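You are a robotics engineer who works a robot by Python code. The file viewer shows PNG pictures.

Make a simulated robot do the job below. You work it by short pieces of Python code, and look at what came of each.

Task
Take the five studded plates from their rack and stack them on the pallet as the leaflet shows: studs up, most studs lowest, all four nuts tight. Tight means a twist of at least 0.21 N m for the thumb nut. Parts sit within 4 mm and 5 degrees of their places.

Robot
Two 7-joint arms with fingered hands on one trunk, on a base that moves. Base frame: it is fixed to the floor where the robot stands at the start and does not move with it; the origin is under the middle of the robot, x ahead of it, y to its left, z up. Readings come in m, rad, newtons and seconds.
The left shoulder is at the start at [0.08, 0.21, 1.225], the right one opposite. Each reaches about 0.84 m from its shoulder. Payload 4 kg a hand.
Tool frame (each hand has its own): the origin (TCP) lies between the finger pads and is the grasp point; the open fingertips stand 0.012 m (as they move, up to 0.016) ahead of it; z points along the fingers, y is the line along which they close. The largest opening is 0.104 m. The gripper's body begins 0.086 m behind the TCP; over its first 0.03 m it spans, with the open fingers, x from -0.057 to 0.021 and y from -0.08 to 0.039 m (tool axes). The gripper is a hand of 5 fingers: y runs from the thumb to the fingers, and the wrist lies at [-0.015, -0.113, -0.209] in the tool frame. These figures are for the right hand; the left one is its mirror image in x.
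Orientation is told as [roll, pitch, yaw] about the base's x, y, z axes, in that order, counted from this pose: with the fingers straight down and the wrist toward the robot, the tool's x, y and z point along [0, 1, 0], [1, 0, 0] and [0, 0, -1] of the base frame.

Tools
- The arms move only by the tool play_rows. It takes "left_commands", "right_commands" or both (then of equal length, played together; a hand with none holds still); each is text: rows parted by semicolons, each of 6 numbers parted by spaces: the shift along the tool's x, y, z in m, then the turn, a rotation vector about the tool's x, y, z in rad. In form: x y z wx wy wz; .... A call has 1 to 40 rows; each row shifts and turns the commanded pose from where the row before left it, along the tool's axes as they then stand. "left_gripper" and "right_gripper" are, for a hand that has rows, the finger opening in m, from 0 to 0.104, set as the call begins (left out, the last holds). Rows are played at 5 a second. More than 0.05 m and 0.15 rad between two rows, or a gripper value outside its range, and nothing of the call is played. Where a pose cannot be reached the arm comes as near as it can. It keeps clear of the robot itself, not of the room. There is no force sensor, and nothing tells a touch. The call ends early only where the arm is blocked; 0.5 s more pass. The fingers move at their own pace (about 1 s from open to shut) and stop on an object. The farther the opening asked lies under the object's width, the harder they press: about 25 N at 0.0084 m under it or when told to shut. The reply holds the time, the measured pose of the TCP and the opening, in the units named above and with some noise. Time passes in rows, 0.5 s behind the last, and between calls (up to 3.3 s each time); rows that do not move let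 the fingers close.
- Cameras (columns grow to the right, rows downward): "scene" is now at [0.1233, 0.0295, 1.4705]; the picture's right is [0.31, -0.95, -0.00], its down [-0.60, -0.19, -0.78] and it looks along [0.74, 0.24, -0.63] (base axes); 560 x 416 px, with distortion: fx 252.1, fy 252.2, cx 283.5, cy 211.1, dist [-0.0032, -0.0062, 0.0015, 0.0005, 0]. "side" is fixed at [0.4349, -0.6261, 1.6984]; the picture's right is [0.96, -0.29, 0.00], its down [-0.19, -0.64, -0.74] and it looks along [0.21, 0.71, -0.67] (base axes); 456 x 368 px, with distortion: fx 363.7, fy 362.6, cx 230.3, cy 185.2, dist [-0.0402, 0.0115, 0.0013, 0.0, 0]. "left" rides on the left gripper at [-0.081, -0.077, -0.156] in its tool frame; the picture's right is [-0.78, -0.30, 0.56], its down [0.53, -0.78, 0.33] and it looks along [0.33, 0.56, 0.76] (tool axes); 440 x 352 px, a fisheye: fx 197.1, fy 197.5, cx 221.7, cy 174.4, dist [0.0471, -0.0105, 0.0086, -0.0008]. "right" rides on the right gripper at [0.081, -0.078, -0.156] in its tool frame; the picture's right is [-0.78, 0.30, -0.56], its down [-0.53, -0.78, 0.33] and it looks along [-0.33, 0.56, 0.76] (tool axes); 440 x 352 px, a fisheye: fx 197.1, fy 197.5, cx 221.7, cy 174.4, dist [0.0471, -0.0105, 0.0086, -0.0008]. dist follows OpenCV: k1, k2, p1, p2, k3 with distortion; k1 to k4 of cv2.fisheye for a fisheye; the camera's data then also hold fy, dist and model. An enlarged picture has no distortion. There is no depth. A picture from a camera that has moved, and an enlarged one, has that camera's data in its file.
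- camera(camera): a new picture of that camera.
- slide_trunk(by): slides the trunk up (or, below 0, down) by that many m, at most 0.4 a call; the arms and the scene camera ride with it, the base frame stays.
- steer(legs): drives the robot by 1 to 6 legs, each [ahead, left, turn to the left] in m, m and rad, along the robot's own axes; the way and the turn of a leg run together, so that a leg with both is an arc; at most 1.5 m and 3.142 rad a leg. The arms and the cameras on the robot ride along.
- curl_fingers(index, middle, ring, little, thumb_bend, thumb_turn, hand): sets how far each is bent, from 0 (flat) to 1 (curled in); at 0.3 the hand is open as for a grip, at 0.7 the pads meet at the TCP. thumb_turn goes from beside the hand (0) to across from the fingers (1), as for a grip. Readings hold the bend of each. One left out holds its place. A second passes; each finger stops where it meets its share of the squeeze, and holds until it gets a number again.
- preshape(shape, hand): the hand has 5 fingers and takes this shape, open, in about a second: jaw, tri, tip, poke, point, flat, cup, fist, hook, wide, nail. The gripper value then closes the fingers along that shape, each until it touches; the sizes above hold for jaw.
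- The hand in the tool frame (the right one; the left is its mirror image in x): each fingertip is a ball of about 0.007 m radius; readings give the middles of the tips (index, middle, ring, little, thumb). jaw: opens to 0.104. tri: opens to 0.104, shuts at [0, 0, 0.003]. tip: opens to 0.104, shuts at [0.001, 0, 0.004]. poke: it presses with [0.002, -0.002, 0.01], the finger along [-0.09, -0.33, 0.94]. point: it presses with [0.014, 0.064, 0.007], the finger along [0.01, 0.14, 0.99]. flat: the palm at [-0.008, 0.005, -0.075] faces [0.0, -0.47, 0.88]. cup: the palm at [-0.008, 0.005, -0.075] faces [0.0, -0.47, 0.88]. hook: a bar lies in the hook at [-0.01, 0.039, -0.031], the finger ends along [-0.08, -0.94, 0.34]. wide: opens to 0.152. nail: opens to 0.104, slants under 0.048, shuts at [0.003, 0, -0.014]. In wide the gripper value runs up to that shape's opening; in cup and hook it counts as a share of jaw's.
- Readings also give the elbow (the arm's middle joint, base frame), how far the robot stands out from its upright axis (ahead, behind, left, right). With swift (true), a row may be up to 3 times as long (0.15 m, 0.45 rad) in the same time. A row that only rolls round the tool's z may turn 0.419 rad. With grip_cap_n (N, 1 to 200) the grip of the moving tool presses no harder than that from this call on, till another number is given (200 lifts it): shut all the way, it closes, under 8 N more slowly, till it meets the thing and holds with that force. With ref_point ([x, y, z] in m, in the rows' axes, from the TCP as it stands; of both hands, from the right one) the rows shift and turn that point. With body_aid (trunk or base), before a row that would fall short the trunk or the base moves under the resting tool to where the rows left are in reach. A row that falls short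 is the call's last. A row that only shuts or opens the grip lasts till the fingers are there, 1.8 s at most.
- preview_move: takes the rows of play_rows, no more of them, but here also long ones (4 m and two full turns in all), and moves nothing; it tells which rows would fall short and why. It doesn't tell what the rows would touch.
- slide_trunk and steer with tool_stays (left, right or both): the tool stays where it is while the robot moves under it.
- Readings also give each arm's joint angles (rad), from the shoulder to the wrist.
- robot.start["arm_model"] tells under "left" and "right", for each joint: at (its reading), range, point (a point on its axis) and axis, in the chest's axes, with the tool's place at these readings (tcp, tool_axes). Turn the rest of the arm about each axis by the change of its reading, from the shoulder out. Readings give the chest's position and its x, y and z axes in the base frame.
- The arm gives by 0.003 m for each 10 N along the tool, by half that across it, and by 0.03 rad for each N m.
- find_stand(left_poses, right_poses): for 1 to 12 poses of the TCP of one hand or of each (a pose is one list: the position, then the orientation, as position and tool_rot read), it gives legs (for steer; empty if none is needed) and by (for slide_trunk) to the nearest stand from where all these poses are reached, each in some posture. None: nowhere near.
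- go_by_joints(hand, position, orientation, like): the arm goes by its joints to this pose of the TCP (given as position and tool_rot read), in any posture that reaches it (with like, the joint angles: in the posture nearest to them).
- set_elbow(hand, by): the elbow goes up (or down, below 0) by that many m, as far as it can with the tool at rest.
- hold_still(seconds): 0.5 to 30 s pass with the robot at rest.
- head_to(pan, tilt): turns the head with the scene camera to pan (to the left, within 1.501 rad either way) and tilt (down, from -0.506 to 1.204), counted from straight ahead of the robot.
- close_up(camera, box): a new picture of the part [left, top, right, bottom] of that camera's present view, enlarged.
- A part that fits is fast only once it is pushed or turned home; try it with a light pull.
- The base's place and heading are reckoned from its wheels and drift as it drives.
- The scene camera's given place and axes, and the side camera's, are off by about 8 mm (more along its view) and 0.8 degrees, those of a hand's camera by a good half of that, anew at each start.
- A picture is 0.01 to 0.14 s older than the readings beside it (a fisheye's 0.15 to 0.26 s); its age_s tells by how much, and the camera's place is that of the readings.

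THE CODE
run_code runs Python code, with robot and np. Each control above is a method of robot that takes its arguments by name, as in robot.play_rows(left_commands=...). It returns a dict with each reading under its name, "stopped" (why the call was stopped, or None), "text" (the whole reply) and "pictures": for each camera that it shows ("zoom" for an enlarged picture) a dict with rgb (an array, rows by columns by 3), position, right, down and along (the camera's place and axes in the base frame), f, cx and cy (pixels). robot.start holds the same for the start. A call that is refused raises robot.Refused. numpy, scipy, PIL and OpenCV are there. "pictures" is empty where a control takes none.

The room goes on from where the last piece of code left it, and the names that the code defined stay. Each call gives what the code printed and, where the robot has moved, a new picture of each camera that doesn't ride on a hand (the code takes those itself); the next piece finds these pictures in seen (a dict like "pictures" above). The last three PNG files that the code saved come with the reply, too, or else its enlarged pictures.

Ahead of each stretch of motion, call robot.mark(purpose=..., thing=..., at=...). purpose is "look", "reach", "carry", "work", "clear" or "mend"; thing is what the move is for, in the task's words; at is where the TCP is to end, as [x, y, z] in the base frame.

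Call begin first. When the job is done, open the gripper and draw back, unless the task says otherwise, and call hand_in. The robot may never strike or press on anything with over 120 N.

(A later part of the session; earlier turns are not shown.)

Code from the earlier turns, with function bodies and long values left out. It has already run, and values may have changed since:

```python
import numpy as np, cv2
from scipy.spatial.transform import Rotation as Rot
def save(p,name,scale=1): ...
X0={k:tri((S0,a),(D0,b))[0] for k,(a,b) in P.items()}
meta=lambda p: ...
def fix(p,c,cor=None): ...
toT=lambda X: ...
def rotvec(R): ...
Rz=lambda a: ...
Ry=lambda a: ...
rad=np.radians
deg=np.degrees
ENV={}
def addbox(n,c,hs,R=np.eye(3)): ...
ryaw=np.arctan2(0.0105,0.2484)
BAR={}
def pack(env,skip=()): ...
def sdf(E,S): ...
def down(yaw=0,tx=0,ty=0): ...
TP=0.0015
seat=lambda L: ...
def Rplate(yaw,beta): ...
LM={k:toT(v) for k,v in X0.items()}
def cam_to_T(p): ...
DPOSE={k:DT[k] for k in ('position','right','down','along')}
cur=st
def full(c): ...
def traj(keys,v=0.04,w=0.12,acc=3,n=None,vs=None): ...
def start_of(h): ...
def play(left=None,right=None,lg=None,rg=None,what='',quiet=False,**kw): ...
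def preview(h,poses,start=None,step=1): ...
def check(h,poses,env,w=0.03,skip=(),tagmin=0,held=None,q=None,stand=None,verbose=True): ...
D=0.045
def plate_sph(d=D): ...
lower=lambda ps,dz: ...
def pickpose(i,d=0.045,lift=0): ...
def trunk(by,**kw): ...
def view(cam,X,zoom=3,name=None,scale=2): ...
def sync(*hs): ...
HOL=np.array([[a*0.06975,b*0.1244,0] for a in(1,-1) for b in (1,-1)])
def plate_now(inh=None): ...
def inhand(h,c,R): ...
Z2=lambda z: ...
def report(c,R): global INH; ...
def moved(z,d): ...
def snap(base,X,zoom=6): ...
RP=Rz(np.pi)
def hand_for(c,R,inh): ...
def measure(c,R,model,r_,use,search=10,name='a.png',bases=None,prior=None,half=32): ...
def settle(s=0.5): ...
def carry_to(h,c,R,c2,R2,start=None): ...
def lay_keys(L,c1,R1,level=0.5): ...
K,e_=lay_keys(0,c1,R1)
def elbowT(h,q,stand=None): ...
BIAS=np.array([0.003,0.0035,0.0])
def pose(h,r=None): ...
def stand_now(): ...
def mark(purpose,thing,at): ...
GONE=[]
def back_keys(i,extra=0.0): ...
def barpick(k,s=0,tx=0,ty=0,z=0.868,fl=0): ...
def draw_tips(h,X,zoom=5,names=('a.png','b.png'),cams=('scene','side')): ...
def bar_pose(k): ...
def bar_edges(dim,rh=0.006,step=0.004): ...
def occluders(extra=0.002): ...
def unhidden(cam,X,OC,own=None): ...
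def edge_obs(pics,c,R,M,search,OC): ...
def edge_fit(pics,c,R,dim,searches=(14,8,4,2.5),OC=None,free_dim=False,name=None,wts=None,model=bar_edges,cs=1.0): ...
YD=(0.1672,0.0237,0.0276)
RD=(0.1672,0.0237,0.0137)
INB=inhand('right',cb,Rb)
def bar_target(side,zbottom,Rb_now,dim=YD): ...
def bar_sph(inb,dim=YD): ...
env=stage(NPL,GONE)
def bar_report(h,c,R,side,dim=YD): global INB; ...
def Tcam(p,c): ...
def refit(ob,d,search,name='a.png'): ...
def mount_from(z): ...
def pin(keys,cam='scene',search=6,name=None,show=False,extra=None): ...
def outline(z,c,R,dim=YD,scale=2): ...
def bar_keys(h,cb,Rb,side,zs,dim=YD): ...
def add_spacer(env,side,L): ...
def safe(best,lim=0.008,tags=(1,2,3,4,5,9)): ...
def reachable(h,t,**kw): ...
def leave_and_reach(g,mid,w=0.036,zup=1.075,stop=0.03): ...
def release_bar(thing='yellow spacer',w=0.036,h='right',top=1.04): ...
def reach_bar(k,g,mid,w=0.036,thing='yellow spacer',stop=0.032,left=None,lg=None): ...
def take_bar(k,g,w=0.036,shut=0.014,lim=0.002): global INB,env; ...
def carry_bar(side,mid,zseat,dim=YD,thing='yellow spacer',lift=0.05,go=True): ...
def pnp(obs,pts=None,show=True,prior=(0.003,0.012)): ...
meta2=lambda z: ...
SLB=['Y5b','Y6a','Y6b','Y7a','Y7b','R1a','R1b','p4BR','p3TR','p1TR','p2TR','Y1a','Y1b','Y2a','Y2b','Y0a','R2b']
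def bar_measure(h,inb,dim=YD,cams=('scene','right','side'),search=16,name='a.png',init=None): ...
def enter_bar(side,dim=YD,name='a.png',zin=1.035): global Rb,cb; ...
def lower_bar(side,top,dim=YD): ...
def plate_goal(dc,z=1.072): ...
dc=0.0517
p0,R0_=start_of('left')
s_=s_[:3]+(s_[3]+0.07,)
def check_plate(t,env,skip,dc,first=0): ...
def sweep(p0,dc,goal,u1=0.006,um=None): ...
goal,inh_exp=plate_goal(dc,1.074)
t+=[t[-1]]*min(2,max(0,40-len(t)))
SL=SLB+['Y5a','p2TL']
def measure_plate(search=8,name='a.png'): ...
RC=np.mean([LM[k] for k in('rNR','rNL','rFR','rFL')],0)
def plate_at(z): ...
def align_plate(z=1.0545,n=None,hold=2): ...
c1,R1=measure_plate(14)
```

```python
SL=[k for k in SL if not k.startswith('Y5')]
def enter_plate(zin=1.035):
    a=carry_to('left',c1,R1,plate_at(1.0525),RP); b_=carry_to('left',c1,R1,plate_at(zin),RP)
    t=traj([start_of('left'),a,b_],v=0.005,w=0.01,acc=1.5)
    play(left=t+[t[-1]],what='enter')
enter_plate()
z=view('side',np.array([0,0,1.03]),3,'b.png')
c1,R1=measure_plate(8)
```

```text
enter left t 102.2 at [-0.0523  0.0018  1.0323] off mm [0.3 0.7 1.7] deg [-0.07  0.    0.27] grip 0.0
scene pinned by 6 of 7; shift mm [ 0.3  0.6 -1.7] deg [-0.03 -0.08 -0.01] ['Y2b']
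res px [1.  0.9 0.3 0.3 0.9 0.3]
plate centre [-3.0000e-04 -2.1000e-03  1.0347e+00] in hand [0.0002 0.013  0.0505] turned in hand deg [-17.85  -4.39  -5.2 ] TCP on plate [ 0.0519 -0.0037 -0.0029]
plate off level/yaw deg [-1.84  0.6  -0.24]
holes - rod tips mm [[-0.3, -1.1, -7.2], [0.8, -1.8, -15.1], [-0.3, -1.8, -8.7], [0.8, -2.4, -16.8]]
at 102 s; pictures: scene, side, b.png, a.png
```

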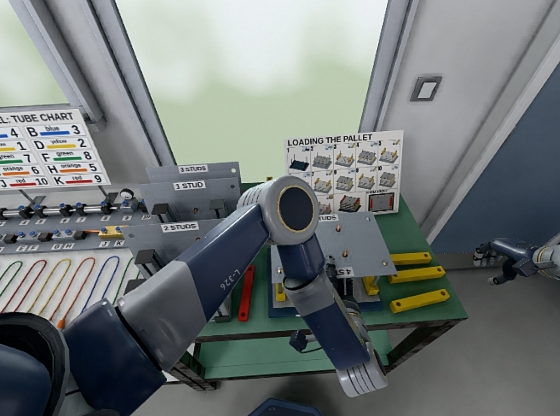

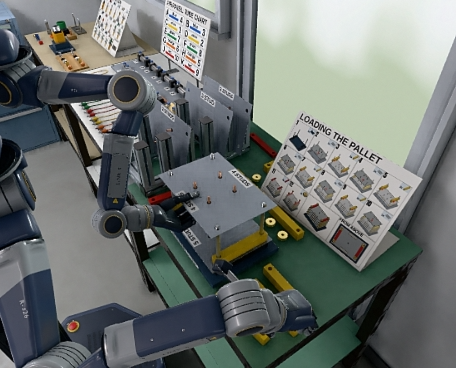

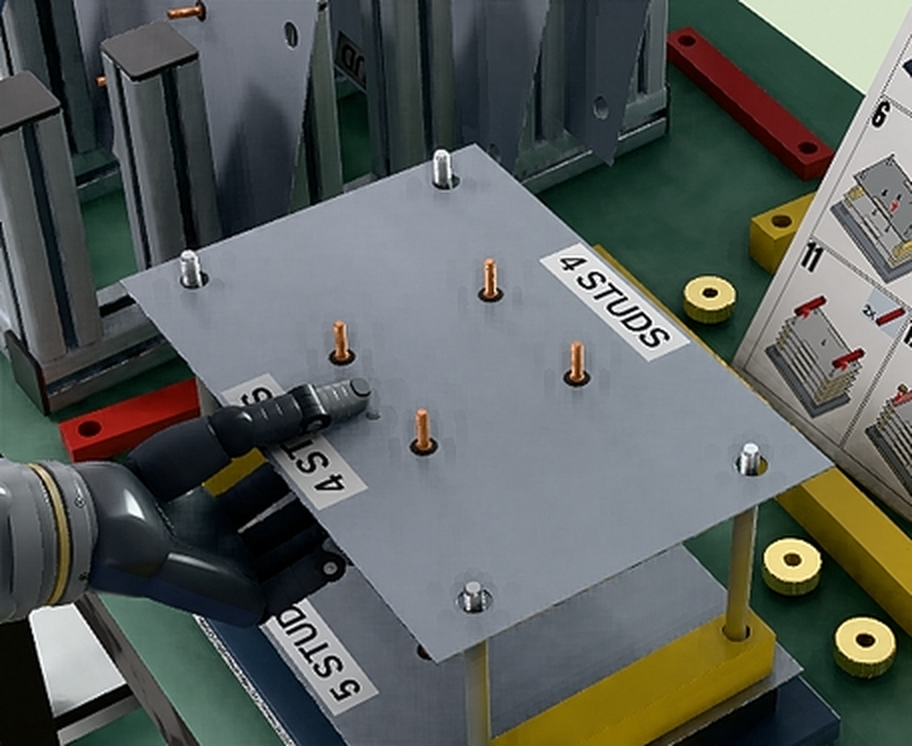

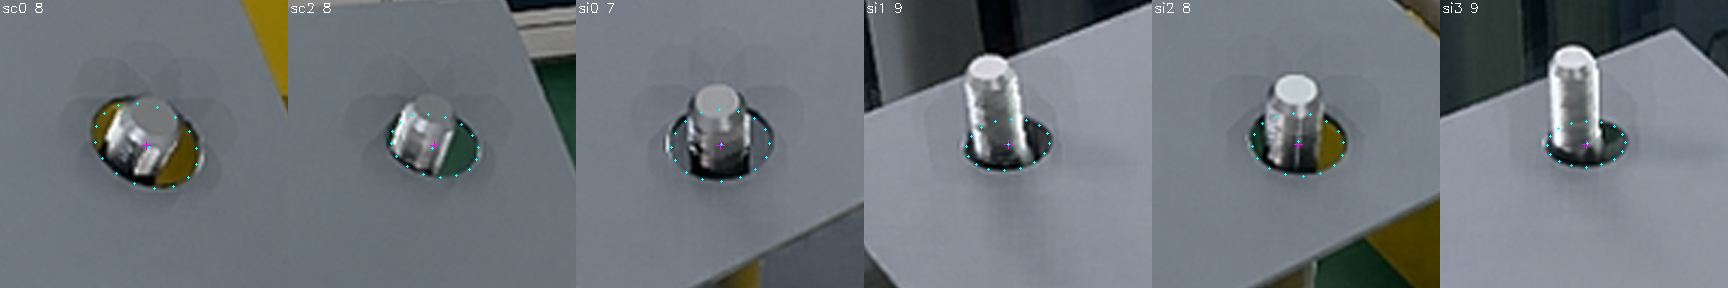

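```python
seat=lambda L:0.8988+L*0.0292
def stage(nplates,gone=(),onstack=None):
    env={k:v for k,v in ENV.items() if k not in gone}; n=nplates if onstack is None else onstack
    for i in (5,4,3,2,1)[:nplates]: env.pop('plate%d'%i); env.pop('studs%d'%i)
    if n:
        top=seat(n-1)+TP
        env['stack']=(np.array([-0.002,0,(0.898+top)/2]),np.eye(3),np.array([0.0995,0.144,(top-0.898)/2]))
        for j,(a,b) in enumerate(((0,0),(1,1),(1,-1),(-1,1),(-1,-1))): env['stud_%d'%j]=(np.array([a*0.0404-0.002,b*0.036,top+0.009]),np.eye(3),np.array([0.003,0.003,0.009]))
    return env
def past_shoulder(z=1.008):
    Rh=Rot.from_rotvec(rotvec(R1@RP.T)*0.4).as_matrix()@RP
    a=carry_to('left',c1,R1,plate_at(c1[2]-0.002),Rh); b_=carry_to('left',c1,R1,plate_at(z),Rh)
    t=traj([start_of('left'),a,b_],v=0.007,w=0.009,acc=1.5); play(left=t+[t[-1]],what='lower')
def lay_keys(L,c1,R1,level=0.5):
    pm,Rm=pose('left'); pc,Rc=start_of('left'); e=pm-pc
    dR=Rot.from_rotvec(-level*rotvec(R1@RP.T)).as_matrix(); xy=(plate_at(0)+[-0.0005,0,0]+dR@(pm-c1))[:2]
    K=[]
    for hgt,ph in ((0.046,1),(0.029,5),(0.023,9.5),(0.017,18),(0.0115,26)):
        if seat(L)+hgt<pm[2]-0.003: K.append((np.r_[xy,seat(L)+hgt]-e,Ry(rad(ph))@dR@Rc))
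    return K,e
def lay_plate(L,go=True):
    global e_
    K,e_=lay_keys(L,c1,R1)
    t=traj([start_of('left')]+K,v=0.018,w=0.07,acc=3,vs=[0.018,0.008,0.006,0.006,0.006][-len(K):])
    Q,best=check('left',[(p+e_,R) for p,R in t],env,0.0); reachable('left',t)
    if not go: return t
    safe(best,0.02,(4,5)); safe(best,0.0015,(0,1,2,3))
    play(left=t,what='lay')
env=stage(2,GONE,1); add_spacer(env,1,0); add_spacer(env,-1,0)
past_shoulder(); c1,R1=measure_plate(10)
assert abs(c1[2]-1.008)<0.005 and np.abs(deg(rotvec(R1@RP.T))).max()<2.5
lay_plate(1)
z=view('side',np.array([-0.05,0,0.94]),3,'b.png')
c1,R1=measure(plate_at(seat(1)+0.009),Ry(rad(4.5))@RP,HOL,0.0065,{'side':[0,1,2,3],'scene':[0,2]},10,half=48); report(c1,R1); print((c1+HOL@R1.T).round(4))
```

```text
lower left t 104.0 at [-0.053   0.004   1.0049] off mm [-0.3  1.1  1.4] deg [ 0.01  0.29 -0.1 ] grip 0.0
scene pinned by 8 of 8; shift mm [-0.2  0.5 -1.7] deg [-0.03 -0.11 -0.02] []
res px [0.5 0.4 1.1 0.1 0.7 0.6]
plate centre [-4.0000e-04  6.0000e-04  1.0073e+00] in hand [-0.0005  0.0133  0.051 ] turned in hand deg [-18.02  -4.46  -5.67] TCP on plate [ 0.0526 -0.003  -0.003 ]
plate off level/yaw deg [-1.11  0.72 -0.45]
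holes - rod tips mm [[-0.8, 1.8, -36.1], [1.1, 1.2, -40.8], [-0.9, 0.6, -37.9], [1.1, 0.1, -42.8]]
left 13 rows; ik err 0.0000 at 0; joint margin 0.19 at 0; self 0.068; {0: (0.011, 'stack', 12), 1: (0.005, 'stack', 6), 2: (0.089, 'stack', 5), 3: (0.106, 'rodNL', 12), 4: (0.085, 'rodNL', 12), 5: (0.1, 'post0-1', 12)}
lay left t 107.0 at [-0.0543  0.0034  0.938 ] off mm [-0.9  1.7 -0.1] deg [-0.01 -0.63 -0.22] grip 0.0
res px [0.6 0.2 0.4 0.2 1.  0.4]
plate centre [-2.100e-03 -8.000e-04  9.374e-01] in hand [-0.0012 -0.0062  0.052 ] turned in hand deg [ 2.18 -5.42 -4.12] TCP on plate [ 0.052  -0.0041 -0.0042]
[[-0.0718 -0.125   0.9436]
 [-0.0713  0.1238  0.9439]
 [ 0.0671 -0.1253  0.931 ]
 [ 0.0676  0.1235  0.9313]]
at 107 s; pictures: scene, side, b.png, a.png
```

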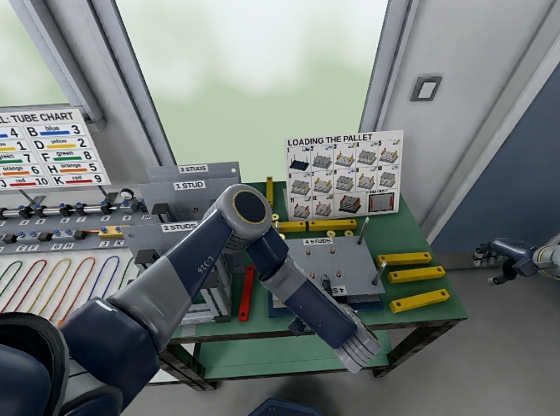

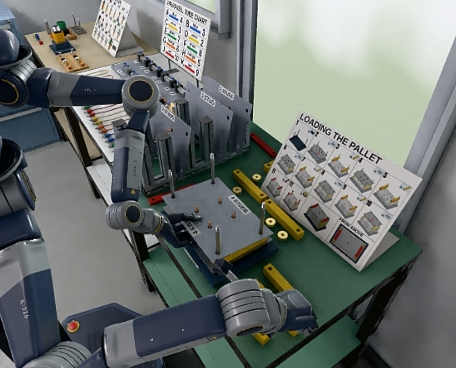

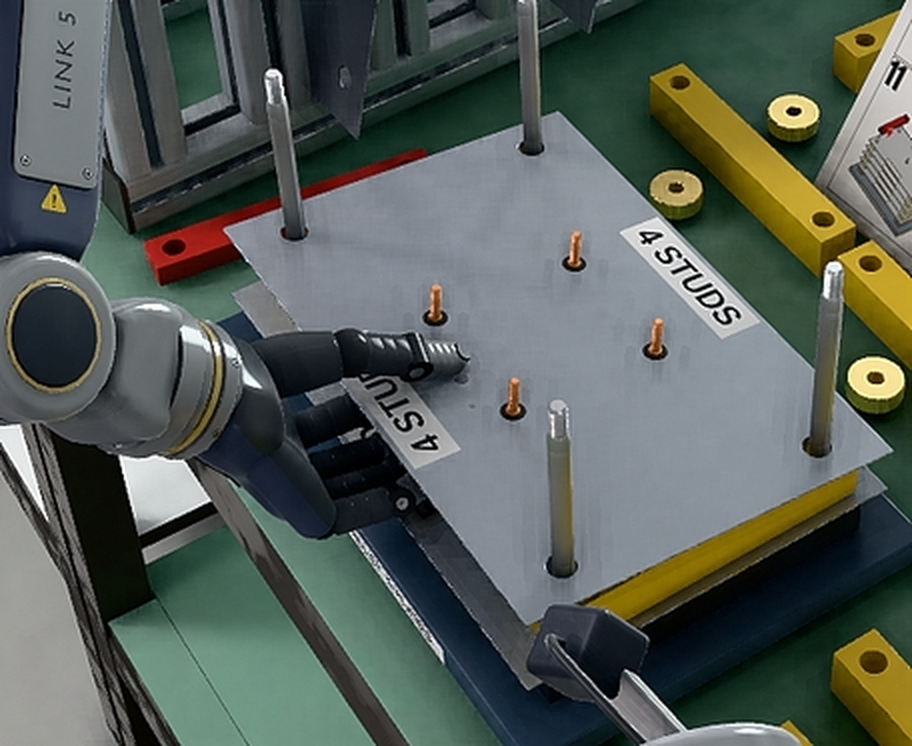

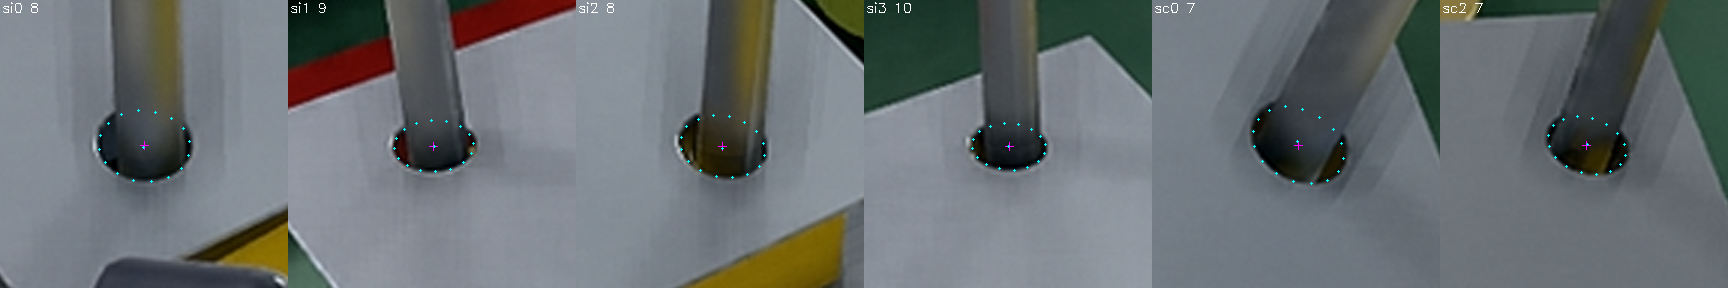

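```python
def release_plate(L,thing,w=0.024):
    p,R=start_of('left'); dz=seat(L)+0.0105-pose('left')[0][2]; dz=float(np.clip(dz,-0.004,0.001))
    mark('clear',thing,p+[-0.08,0,0])
    t=[(p+[0,0,dz/2],R),(p+[0,0,dz],R),(p+[-0.002,0,dz],R)]
    t+=traj([t[-1],(p+[-0.04,0,dz-0.0005],R),(p+[-0.08,0,0.004],R)],v=0.02,acc=2.5)
    Q,best=check('left',[(p_+e_,R_) for p_,R_ in t],env,w); reachable('left',t)
    play(left=t,lg=w,what='release')
    view('side',np.array([-0.03,0,seat(L)]),3,'b.png')
    c,R=measure(plate_at(seat(L)+TP),RP,HOL,0.0065,{'side':[0,1,2,3],'scene':[0,2]},8,half=48); print((c+HOL@R.T).round(4))
release_plate(1,'plate with 4 studs')
def remeasure(k,cams=('scene','side'),name='c.png'):
    dim=YD if k[0]=='Y' else RD; c,R=bar_pose(k); pics=[]
    for cam in cams:
        base=pin([x for x in SL if x[:2]!=k]) if cam=='scene' else full(cam)
        pics+=[snap(base,c+R@[s,0,-dim[2]/2],6) for s in(0.05,-0.05)]
    c2,R2=edge_fit(pics,c,R,dim,searches=(12,8,4,2.5),OC=occluders(0.002),name=name)
    an=np.arctan2(R2[1,0],R2[0,0]); print(k,'moved mm',((c2-c)*1000).round(1),'deg',deg(an-BAR[k][1]).round(2))
    cc=np.r_[c2[:2],BAR[k][0][2]]; BAR[k]=(cc,an); addbox(k,cc,ENV[k][2],Rz(an))
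    for s,n in((-1,'a'),(1,'b')): LM[k+n]=np.r_[(c2+s*0.06975*R2[:,0])[:2],c[2]]
```

```text
left 10 rows; ik err 0.0000 at 9; joint margin 0.29 at 9; self 0.034; {0: (0.005, 'stack', 3), 1: (0.003, 'stack', 0), 2: (0.101, 'stack', 0), 3: (0.106, 'rodNL', 1), 4: (0.097, 'rodNL', 3), 5: (0.105, 'rodNL', 9)}
release left t 111.2 at [-1.318e-01 -6.000e-04  9.435e-01] off mm [ 1.6 -2.3  1.4] deg [-0.04  0.05 -0.19] grip 0.0249
res px [0.9 0.3 0.7 0.1 1.3 0.9]
[[-0.0729 -0.1255  0.9297]
 [-0.0726  0.1233  0.9302]
 [ 0.0666 -0.1257  0.9299]
 [ 0.0669  0.1231  0.9304]]
at 111 s; pictures: scene, side, b.png, a.png
```

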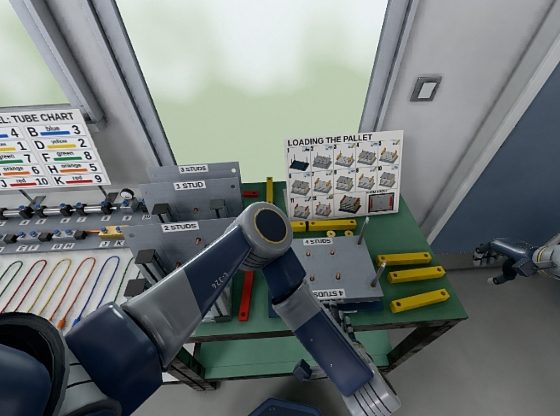

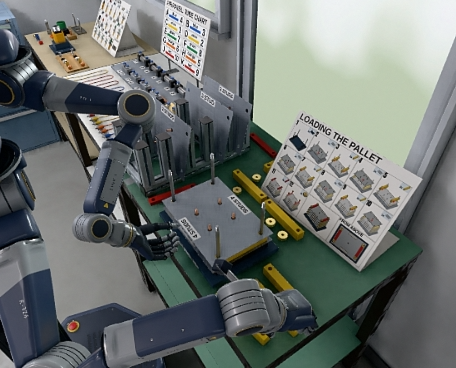

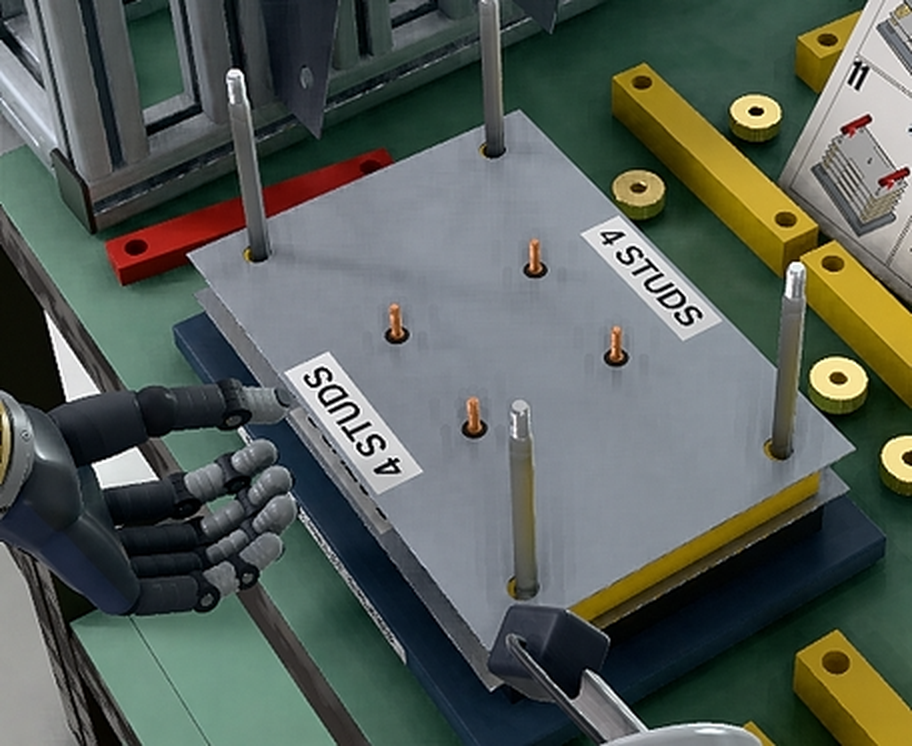

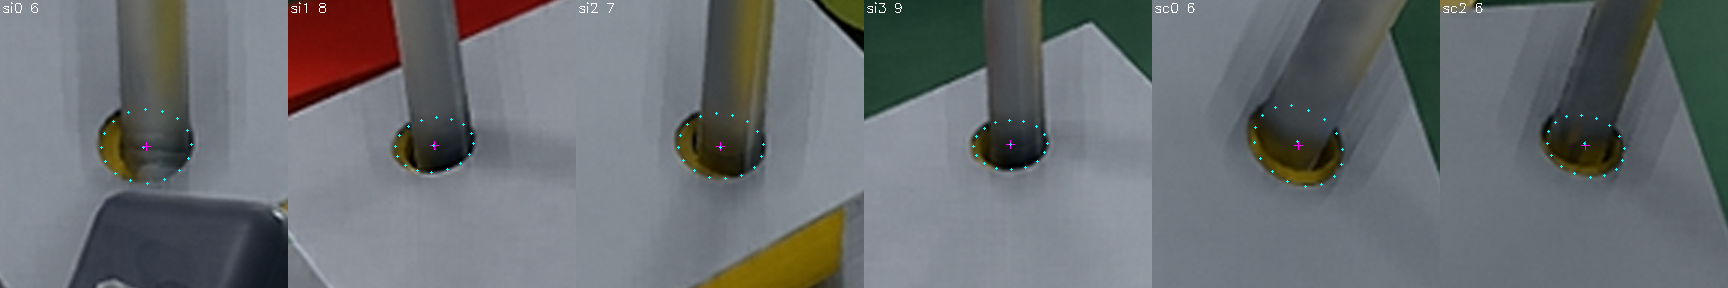

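```python
remeasure('Y5',('scene',))
env=stage(2,GONE); sync()
def back_keys(end):
    p,R=start_of('left')
    K=[(p+[0.003,0,0.05],R)] if p[2]<1.0 else []
    return K+[(np.array([-0.10,0.02,1.095]),Rplate(rad(-160),rad(72))),(np.array([-0.05,0.11,1.15]),Rplate(rad(-95),rad(32))),(np.array([(end[0][0]-0.05)/2,0.26,1.165]),Rplate(rad(-35),rad(14))),end]
wait3=(pickpose(3,D)[0]+[0.008,0,0.085],Rplate(ryaw,rad(7)))
tl=traj([start_of('left')]+back_keys(wait3),v=0.045,w=0.14)
Ql,best=check('left',tl,env,0.04); print(Ql[-1].round(2))
t_in=traj([wait3,pickpose(3,D,0.03),pickpose(3,D)],v=0.02); Q2,best=check('left',t_in,env,0.04,q=Ql[-1]); print(Q2[:,3].round(2))
print(len(tl),preview('left',tl+t_in,step=2)['text'][:200])
g=barpick('Y5',-0.008,z=0.869)
tr_=traj([start_of('right'),(g[0]+[-0.04,-0.03,0.11],g[1]),(g[0]+[0,0,0.032],g[1])],v=0.03)
tr_=[start_of('right')]*(len(tl)-len(tr_))+tr_
check('right',tr_+[g],env,0.036); print(preview('right',tr_+[g])['text'][:200])
```

```text
scene pinned by 11 of 11; shift mm [ 0.8 -0.4 -1. ] deg [ 0.02 -0.01  0.03] []
edges [('scene', 216)] median px 0.25 sd mm [1.05 0.97 1.76] deg [0.29 0.31 0.18] 
Y5 moved mm [ 1.1 -0.9 -1.5] deg -0.19
left 31 rows; ik err 0.0000 at 6; joint margin 0.16 at 6; self 0.038; {0: (0.022, 'stack', 0), 1: (0.059, 'stack', 0), 2: (0.146, 'stack', 0), 3: (0.183, 'rodNL', 0), 4: (0.129, 'rodNL', 0), 5: (0.134, 'rodNL', 0)}
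[ 0.63  1.56 -1.36  0.6   1.27 -1.18  0.25]
left 8 rows; ik err 0.0000 at 4; joint margin 0.27 at 4; self 0.313; {0: (0.004, 'studs3', 7), 1: (0.02, 'plate3', 7), 2: (0.068, 'plate3', 7), 3: (0.121, 'plate1', 7), 4: (0.137, 'plate2', 7), 5: (0.163, 'post01', 7)}
[0.58 0.52 0.43 0.33 0.31 0.35 0.37 0.38]
31 every row is in reach
left fingertips at the last pose, as now bent (base frame): [[0.772, 0.522, 1.033], [0.767, 0.538, 1.033], [0.762, 0.554, 1.036], [0.762, 0.57, 1.047], [0.735, 0.515, 1.043]]
right 32 rows; ik err 0.0000 at 0; joint margin 0.53 at 0; self 0.228; {0: (0.006, 'Y5', 31), 1: (0.024, 'Y5', 31), 2: (0.088, 'Y6', 31), 3: (0.037, 'rodNR', 31), 4: (0.098, 'rodNR', 31), 5: (0.263, 'rodNR', 31)}
every row is in reach
right fingertips at the last pose, as now bent (base frame): [[0.738, -0.152, 0.866], [0.743, -0.169, 0.866], [0.748, -0.185, 0.87], [0.755, -0.198, 0.882], [0.691, -0.173, 0.867
at 111 s; pictures: scene, side, c.png
```

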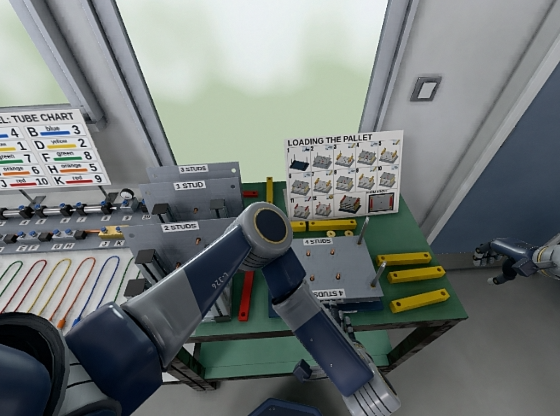

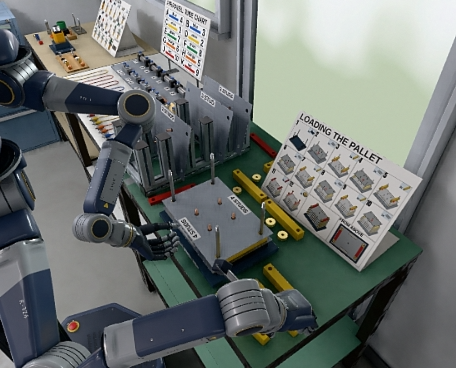

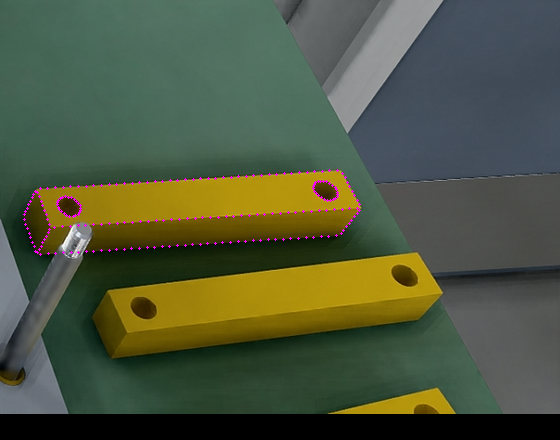

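```python
a_,b_=toT(X0['Y5a']),toT(X0['Y5b']); LM['Y5a'],LM['Y5b']=a_,b_; BAR['Y5']=(np.r_[((a_+b_)/2)[:2],BAR['Y5'][0][2]],np.arctan2((b_-a_)[1],(b_-a_)[0]))
SD0=np.r_[0.0007,-0.00045,-0.0007,rad([0.02,-0.01,0.03])]
def Tcam(p,c):
    if c=='side':
        q=dict(p); q.update(DPOSE)
    else:
        q=cam_to_T(fix(p,c))
        if c!='scene': q['position']=q['position']-BIAS
        else: q=moved(q,SD0)
    q['raw']=meta(p); q['cam']=c
    return q
PRIOR={'scene':(0.0004,0.0008),'right':(0.002,0.008),'left':(0.004,0.012),'side':(0.001,0.002)}
_pnp=pnp
def pnp(obs,pts=None,show=True,prior=None):
    return _pnp(obs,pts,show,prior or PRIOR[obs[0][1]['cam']]) if len(obs) else np.zeros(6)
g=barpick('Y5',-0.008,z=0.869)
mark('reach','yellow spacer',g[0])
play(left=tl,right=tr_,lg=0.04,what='to Y5')
take_bar('Y5',g)
TOP=0.930
carry_bar(-1,[(np.array([0.03,-0.255,1.04]),down(rad(18))),(np.array([0.0,-0.175,1.098]),down(rad(68)))],TOP)
cb,Rb=bar_measure('right',INB,search=20); bar_report('right',cb,Rb,-1)
```

```text
to Y5 left t 117.9 at [0.2867 0.3802 1.1272] off mm [-3.2  4.8  1. ] deg [ 0.06 -0.01  0.37] grip 0.0398
to Y5 right t 117.9 at [ 0.045  -0.2667  0.9019] off mm [2.3 1.3 0.9] deg [0.11 0.17 0.13] grip 0.0364
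right 4 rows; ik err 0.0000 at 0; joint margin 1.00 at 0; self 0.239; {0: (0.005, 'Y5', 3), 1: (0.023, 'Y5', 3), 2: (0.088, 'Y6', 3), 3: (0.036, 'rodNR', 3), 4: (0.097, 'rodNR', 3), 5: (0.27, 'rodNR', 3)}
down Y5 right t 119.1 at [ 0.041  -0.2669  0.8681] off mm [-0.6  0.3 -0.9] deg [ 0.23 -0.17 -0.23] grip 0.0364
grip right t 120.4 at [ 0.0411 -0.267   0.8682] off mm [-0.5  0.2 -0.8] deg [ 0.12 -0.23 -0.23] grip 0.0228
[0.61, 0.62, 0.63, 0.64, 0.62, 1.0] [[0.0059, 0.0195, 0.0048], [-0.0118, 0.0172, 0.0026], [-0.0278, 0.0166, -0.0006], [-0.0418, 0.0166, -0.0123], [0.0023, -0.0135, 0.0016]]
right 17 rows; ik err 0.0000 at 16; joint margin 0.34 at 15; self 0.245; {0: (0.023, 'Y6', 0), 1: (0.053, 'Y6', 0), 2: (0.114, 'Y6', 0), 3: (0.038, 'rodNR', 0), 4: (0.105, 'rodNR', 0), 5: (0.253, 'rodNR', 15), 9: (0.011, 'rodNR', 16)}
carry right t 125.0 at [-0.0108 -0.1268  1.0759] off mm [-2.1 -1.4 -0.1] deg [ 0.23 -0.14 -0.31] grip 0.0211
scene pinned by 15 of 15; shift mm [-0.1  0.1 -0. ] deg [0. 0. 0.] []
right pinned by 9 of 9; shift mm [ 1.4 -0.2  1.4] deg [-0.15  0.08  0.4 ] []
edges [('scene', 48), ('scene', 71), ('right', 26), ('right', 51)] median px 0.35 sd mm [0.11 0.1  0.17] deg [0.25 0.17 0.09] 
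in hand [-0.009   0.0038 -0.01  ] off deg [-0.58  0.84  0.4 ] hole mouths - tips mm [[-1.9, 1.6, 12.7], [-1.9, 2.6, 10.5]]
at 125 s; pictures: scene, side, a.png
```

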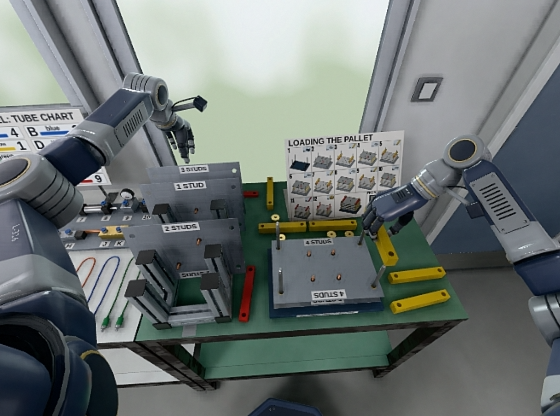

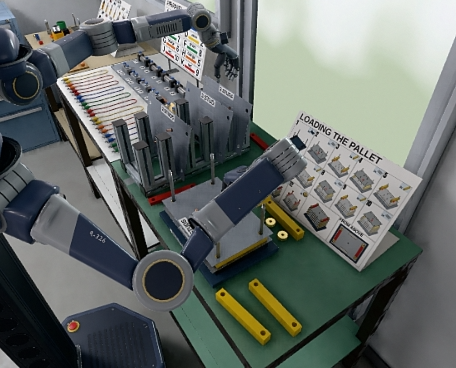

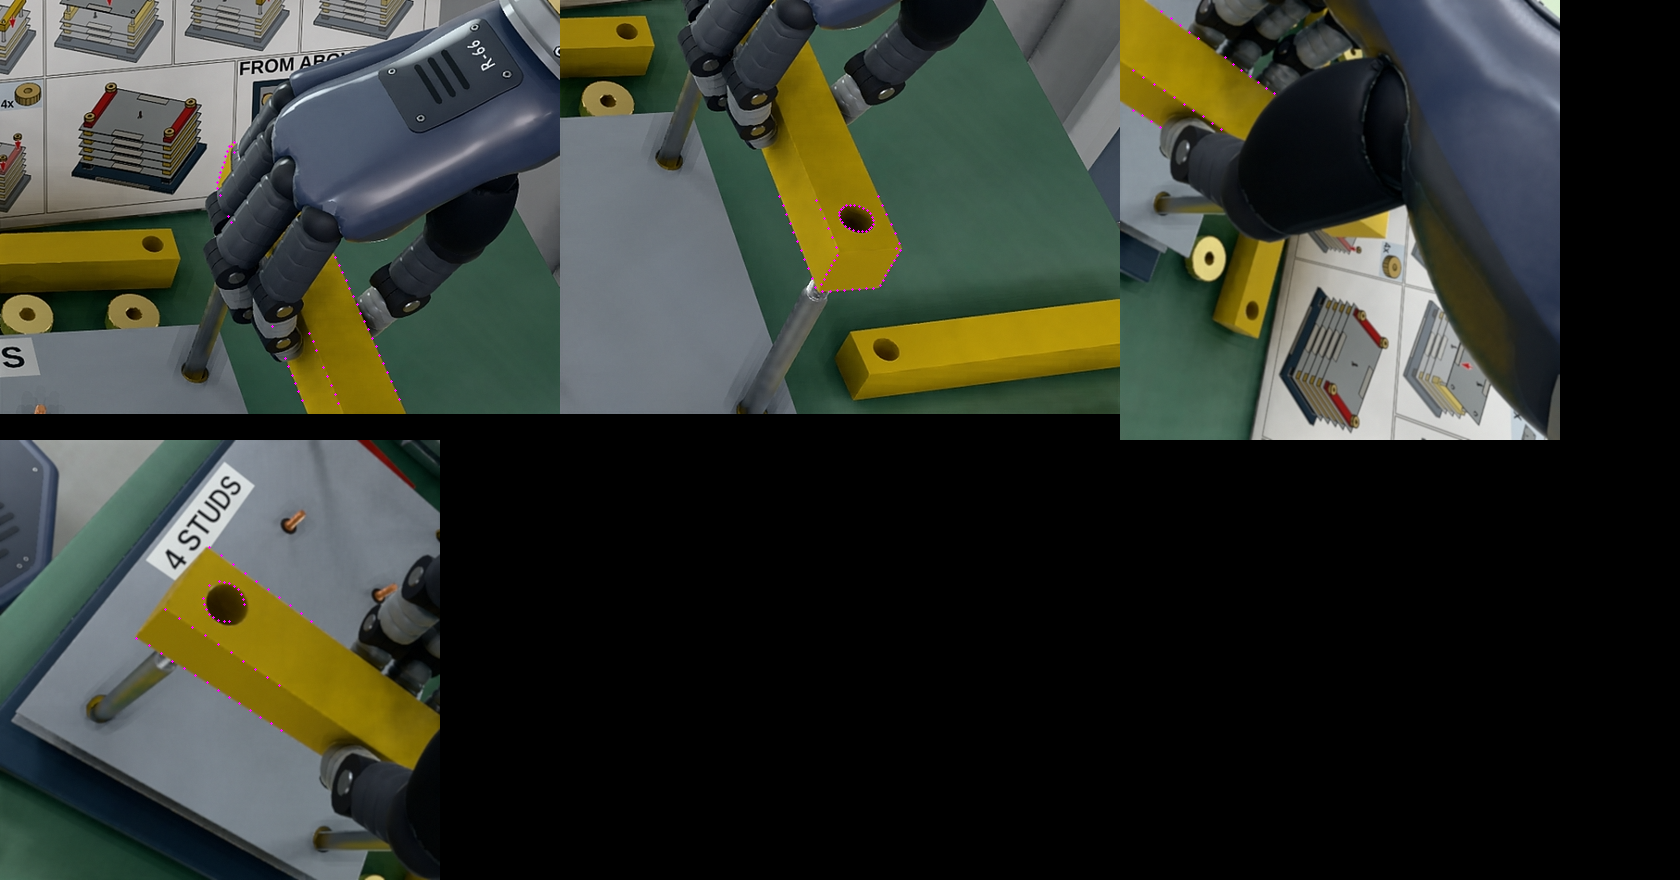

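```python
enter_bar(-1); lower_bar(-1,TOP)
save(Z2(view('scene',np.array([0,-0.124,0.95]),4)),'b.png')
```

```text
enter right t 126.5 at [-0.0107 -0.129   1.0514] off mm [-3.6 -1.4 -1.2] deg [ 0.01 -0.31 -0.04] grip 0.0205
scene pinned by 15 of 15; shift mm [ 0.1 -0.1 -0.1] deg [0.01 0.01 0.01] []
right pinned by 7 of 7; shift mm [ 0.1 -1.1  0.7] deg [-0.03 -0.1   0.28] []
edges [('scene', 52), ('scene', 72), ('right', 39), ('right', 53)] median px 0.39 sd mm [0.11 0.08 0.18] deg [0.26 0.17 0.07] 
in hand [-0.0104  0.0032 -0.0095] off deg [-0.49 -0.79 -0.29] hole mouths - tips mm [[0.3, -0.3, -14.0], [0.2, -1.0, -12.2]]
right 10 rows; ik err 0.0000 at 0; joint margin 0.33 at 0; self 0.282; {0: (0.009, 'stack', 9), 1: (0.017, 'rodFR', 9), 2: (0.05, 'rodFR', 9), 3: (0.096, 'rodNR', 9), 4: (0.119, 'rodFR', 9), 5: (0.221, 'rodNR', 9)}
lower right t 129.0 at [-0.0094 -0.1292  0.9509] off mm [-2.4 -2.   0.8] deg [ 0.11 -0.42 -0.32] grip 0.0202
at 129 s; pictures: scene, side, a.png, b.png
```

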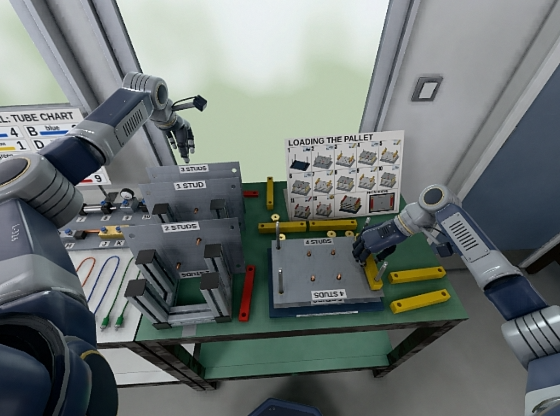

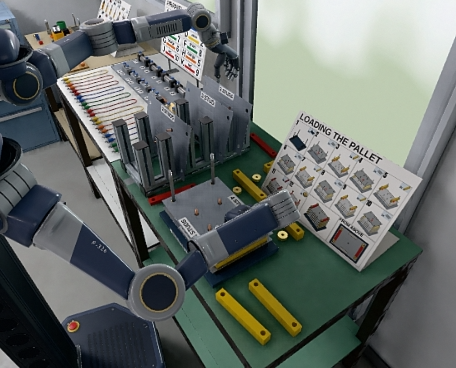

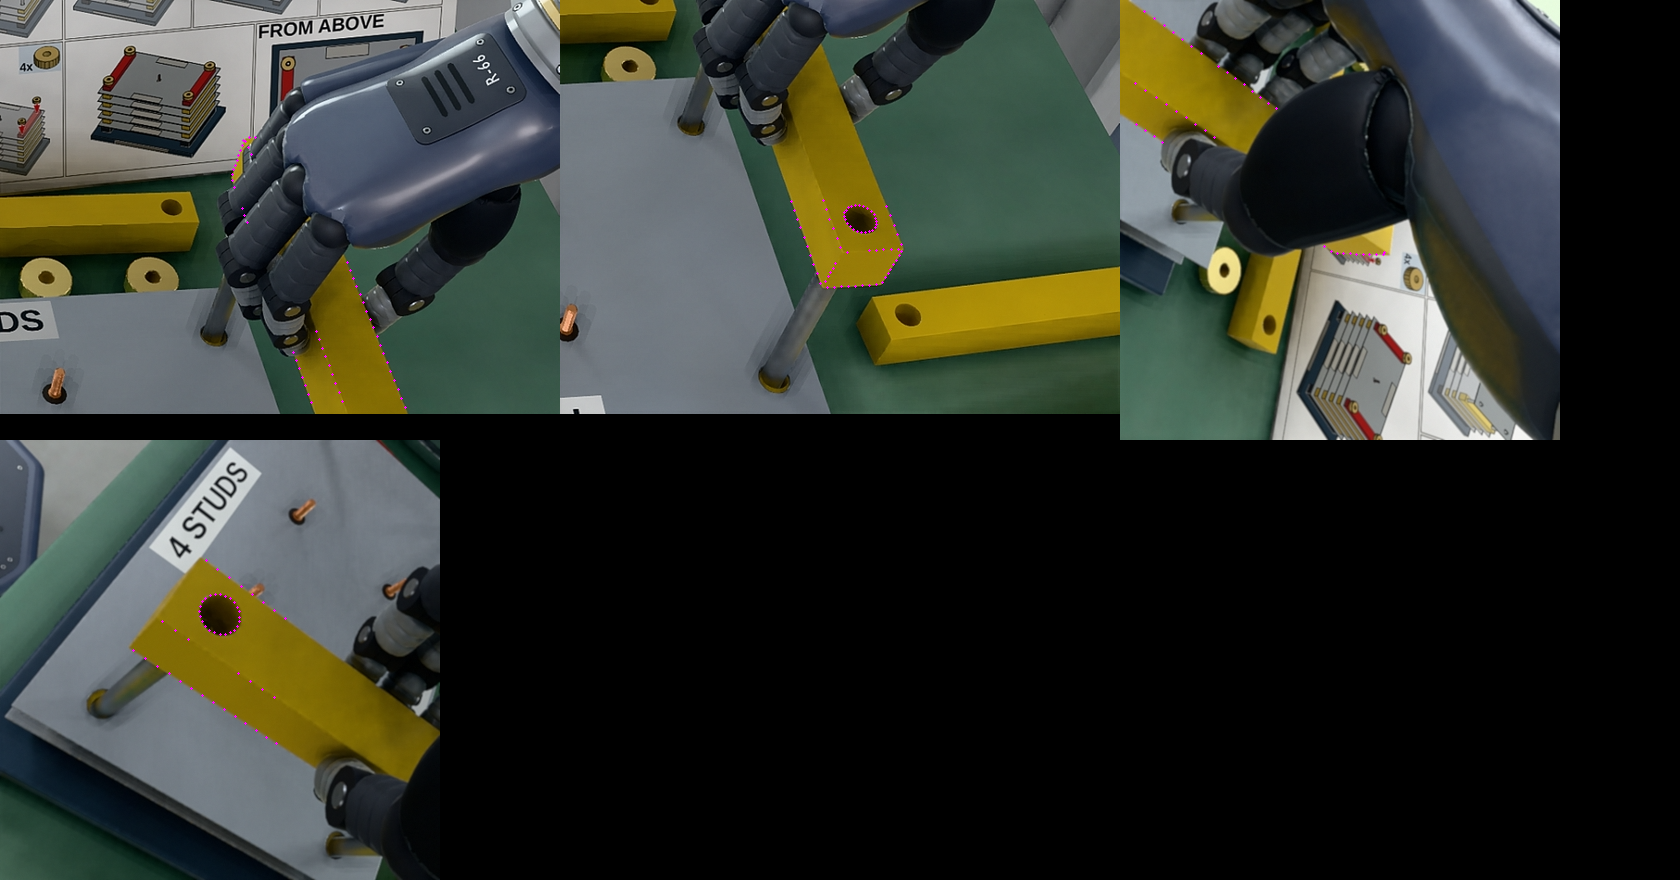

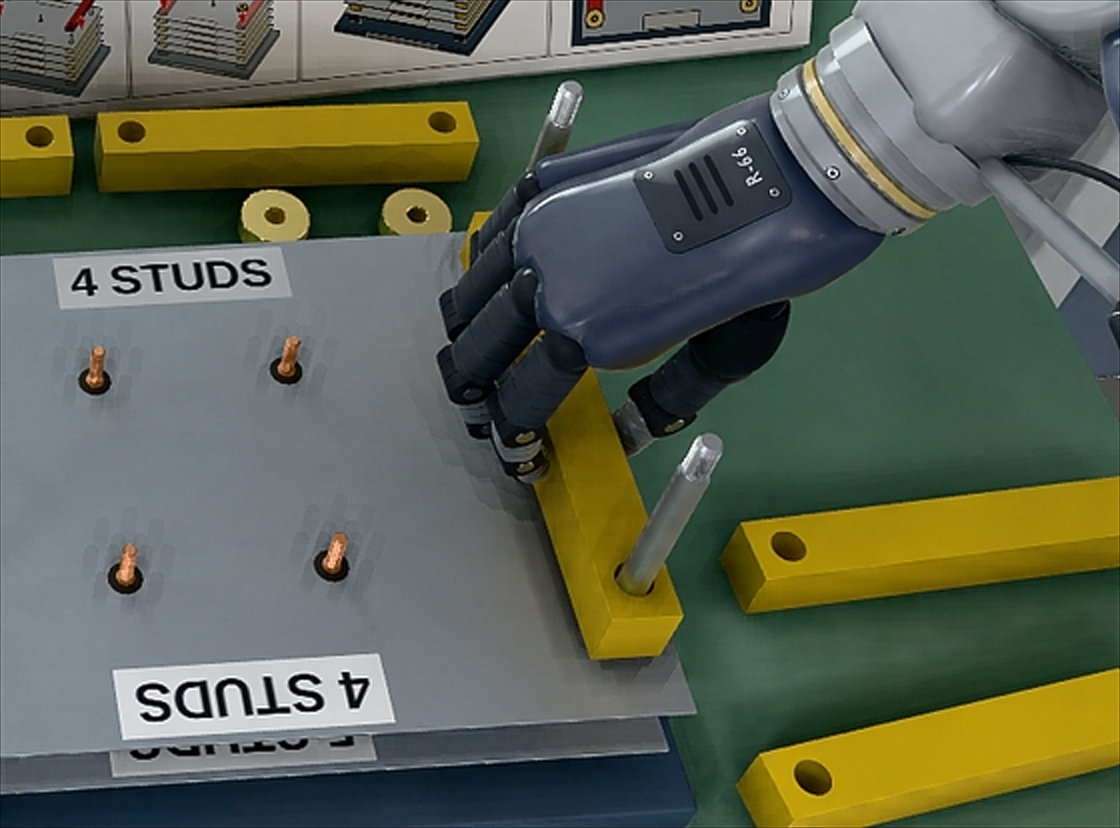

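```python
release_bar(); add_spacer(env,-1,1); sync('right')
g=barpick('Y6',-0.008,z=0.869)
reach_bar('Y6',g,[(np.array([-0.005,-0.19,1.065]),down(rad(62))),(np.array([-0.01,-0.27,1.02]),down(rad(16)))])
take_bar('Y6',g)
carry_bar(1,[(np.array([-0.012,-0.255,1.06]),down(rad(16))),(np.array([-0.008,-0.07,1.105]),down(rad(58))),(np.array([-0.007,0.08,1.095]),down(rad(86)))],TOP)
cb,Rb=bar_measure('right',INB,search=20); bar_report('right',cb,Rb,1)
```

```text
right 8 rows; ik err 0.0000 at 7; joint margin 0.36 at 6; self 0.275; {0: (0.01, 'stack', 1), 1: (0.017, 'rodFR', 2), 2: (0.05, 'rodFR', 1), 3: (0.096, 'rodNR', 1), 4: (0.117, 'rodNR', 0), 5: (0.213, 'rodNR', 0)}
release right t 131.7 at [-0.0091 -0.1295  1.041 ] off mm [-2.1 -2.3  1. ] deg [ 0.12 -0.54 -0.32] grip 0.0369
right 17 rows; ik err 0.0000 at 0; joint margin 0.34 at 0; self 0.245; {0: (0.015, 'Y6', 16), 1: (0.048, 'rodFR', 1), 2: (0.117, 'rodFR', 0), 3: (0.064, 'rodNR', 16), 4: (0.138, 'rodNR', 16), 5: (0.238, 'rodNR', 0)}
to Y6 right t 135.6 at [-0.0138 -0.2845  0.9003] off mm [ 1.6  0.1 -0.7] deg [-0.25  0.39 -0.02] grip 0.037
right 4 rows; ik err 0.0000 at 2; joint margin 0.77 at 0; self 0.219; {0: (0.006, 'Y6', 2), 1: (0.024, 'Y6', 3), 2: (0.089, 'Y7', 3), 3: (0.061, 'rodNR', 1), 4: (0.129, 'rodNR', 3), 5: (0.3, 'table', 3)}
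down Y6 right t 136.9 at [-0.0177 -0.2837  0.8667] off mm [-2.4  0.8 -2.3] deg [ 0.24 -0.1  -0.08] grip 0.037
grip right t 138.2 at [-0.0176 -0.284   0.867 ] off mm [-2.2  0.6 -2. ] deg [ 0.24 -0.1  -0.08] grip 0.0186
[0.63, 0.64, 0.65, 0.67, 0.62, 1.0] [[0.0066, 0.0174, 0.0046], [-0.0109, 0.0154, 0.0027], [-0.0281, 0.0138, -0.0003], [-0.042, 0.0142, -0.0119], [0.0019, -0.0176, 0.0019]]
right 17 rows; ik err 0.0000 at 16; joint margin 0.61 at 9; self 0.227; {0: (0.034, 'table', 0), 1: (0.061, 'Y7', 0), 2: (0.116, 'Y7', 0), 3: (0.063, 'rodNR', 0), 4: (0.136, 'rodNR', 0), 5: (0.153, 'rodNR', 16), 9: (0.011, 'rodNL', 16)}
carry right t 142.5 at [-0.0123  0.1219  1.0751] off mm [-2.9 -0.3  0.3] deg [ 0.11 -0.21  0.41] grip 0.0198
scene pinned by 9 of 9; shift mm [ 0.  -0.  -0.3] deg [0.   0.01 0.01] []
right pinned by 6 of 7; shift mm [-0.4 -0.9 -0.5] deg [-0.07  0.02  0.31] ['R1b']
edges [('scene', 36), ('right', 40), ('right', 56), ('side', 52)] median px 0.37 sd mm [0.15 0.11 0.24] deg [0.24 0.17 0.07] 
in hand [-0.0112  0.0003 -0.0106] off deg [-0.27  0.05  1.14] hole mouths - tips mm [[-0.6, -2.8, 11.6], [-0.6, -0.1, 11.2]]
at 142 s; pictures: scene, side, a.png
```

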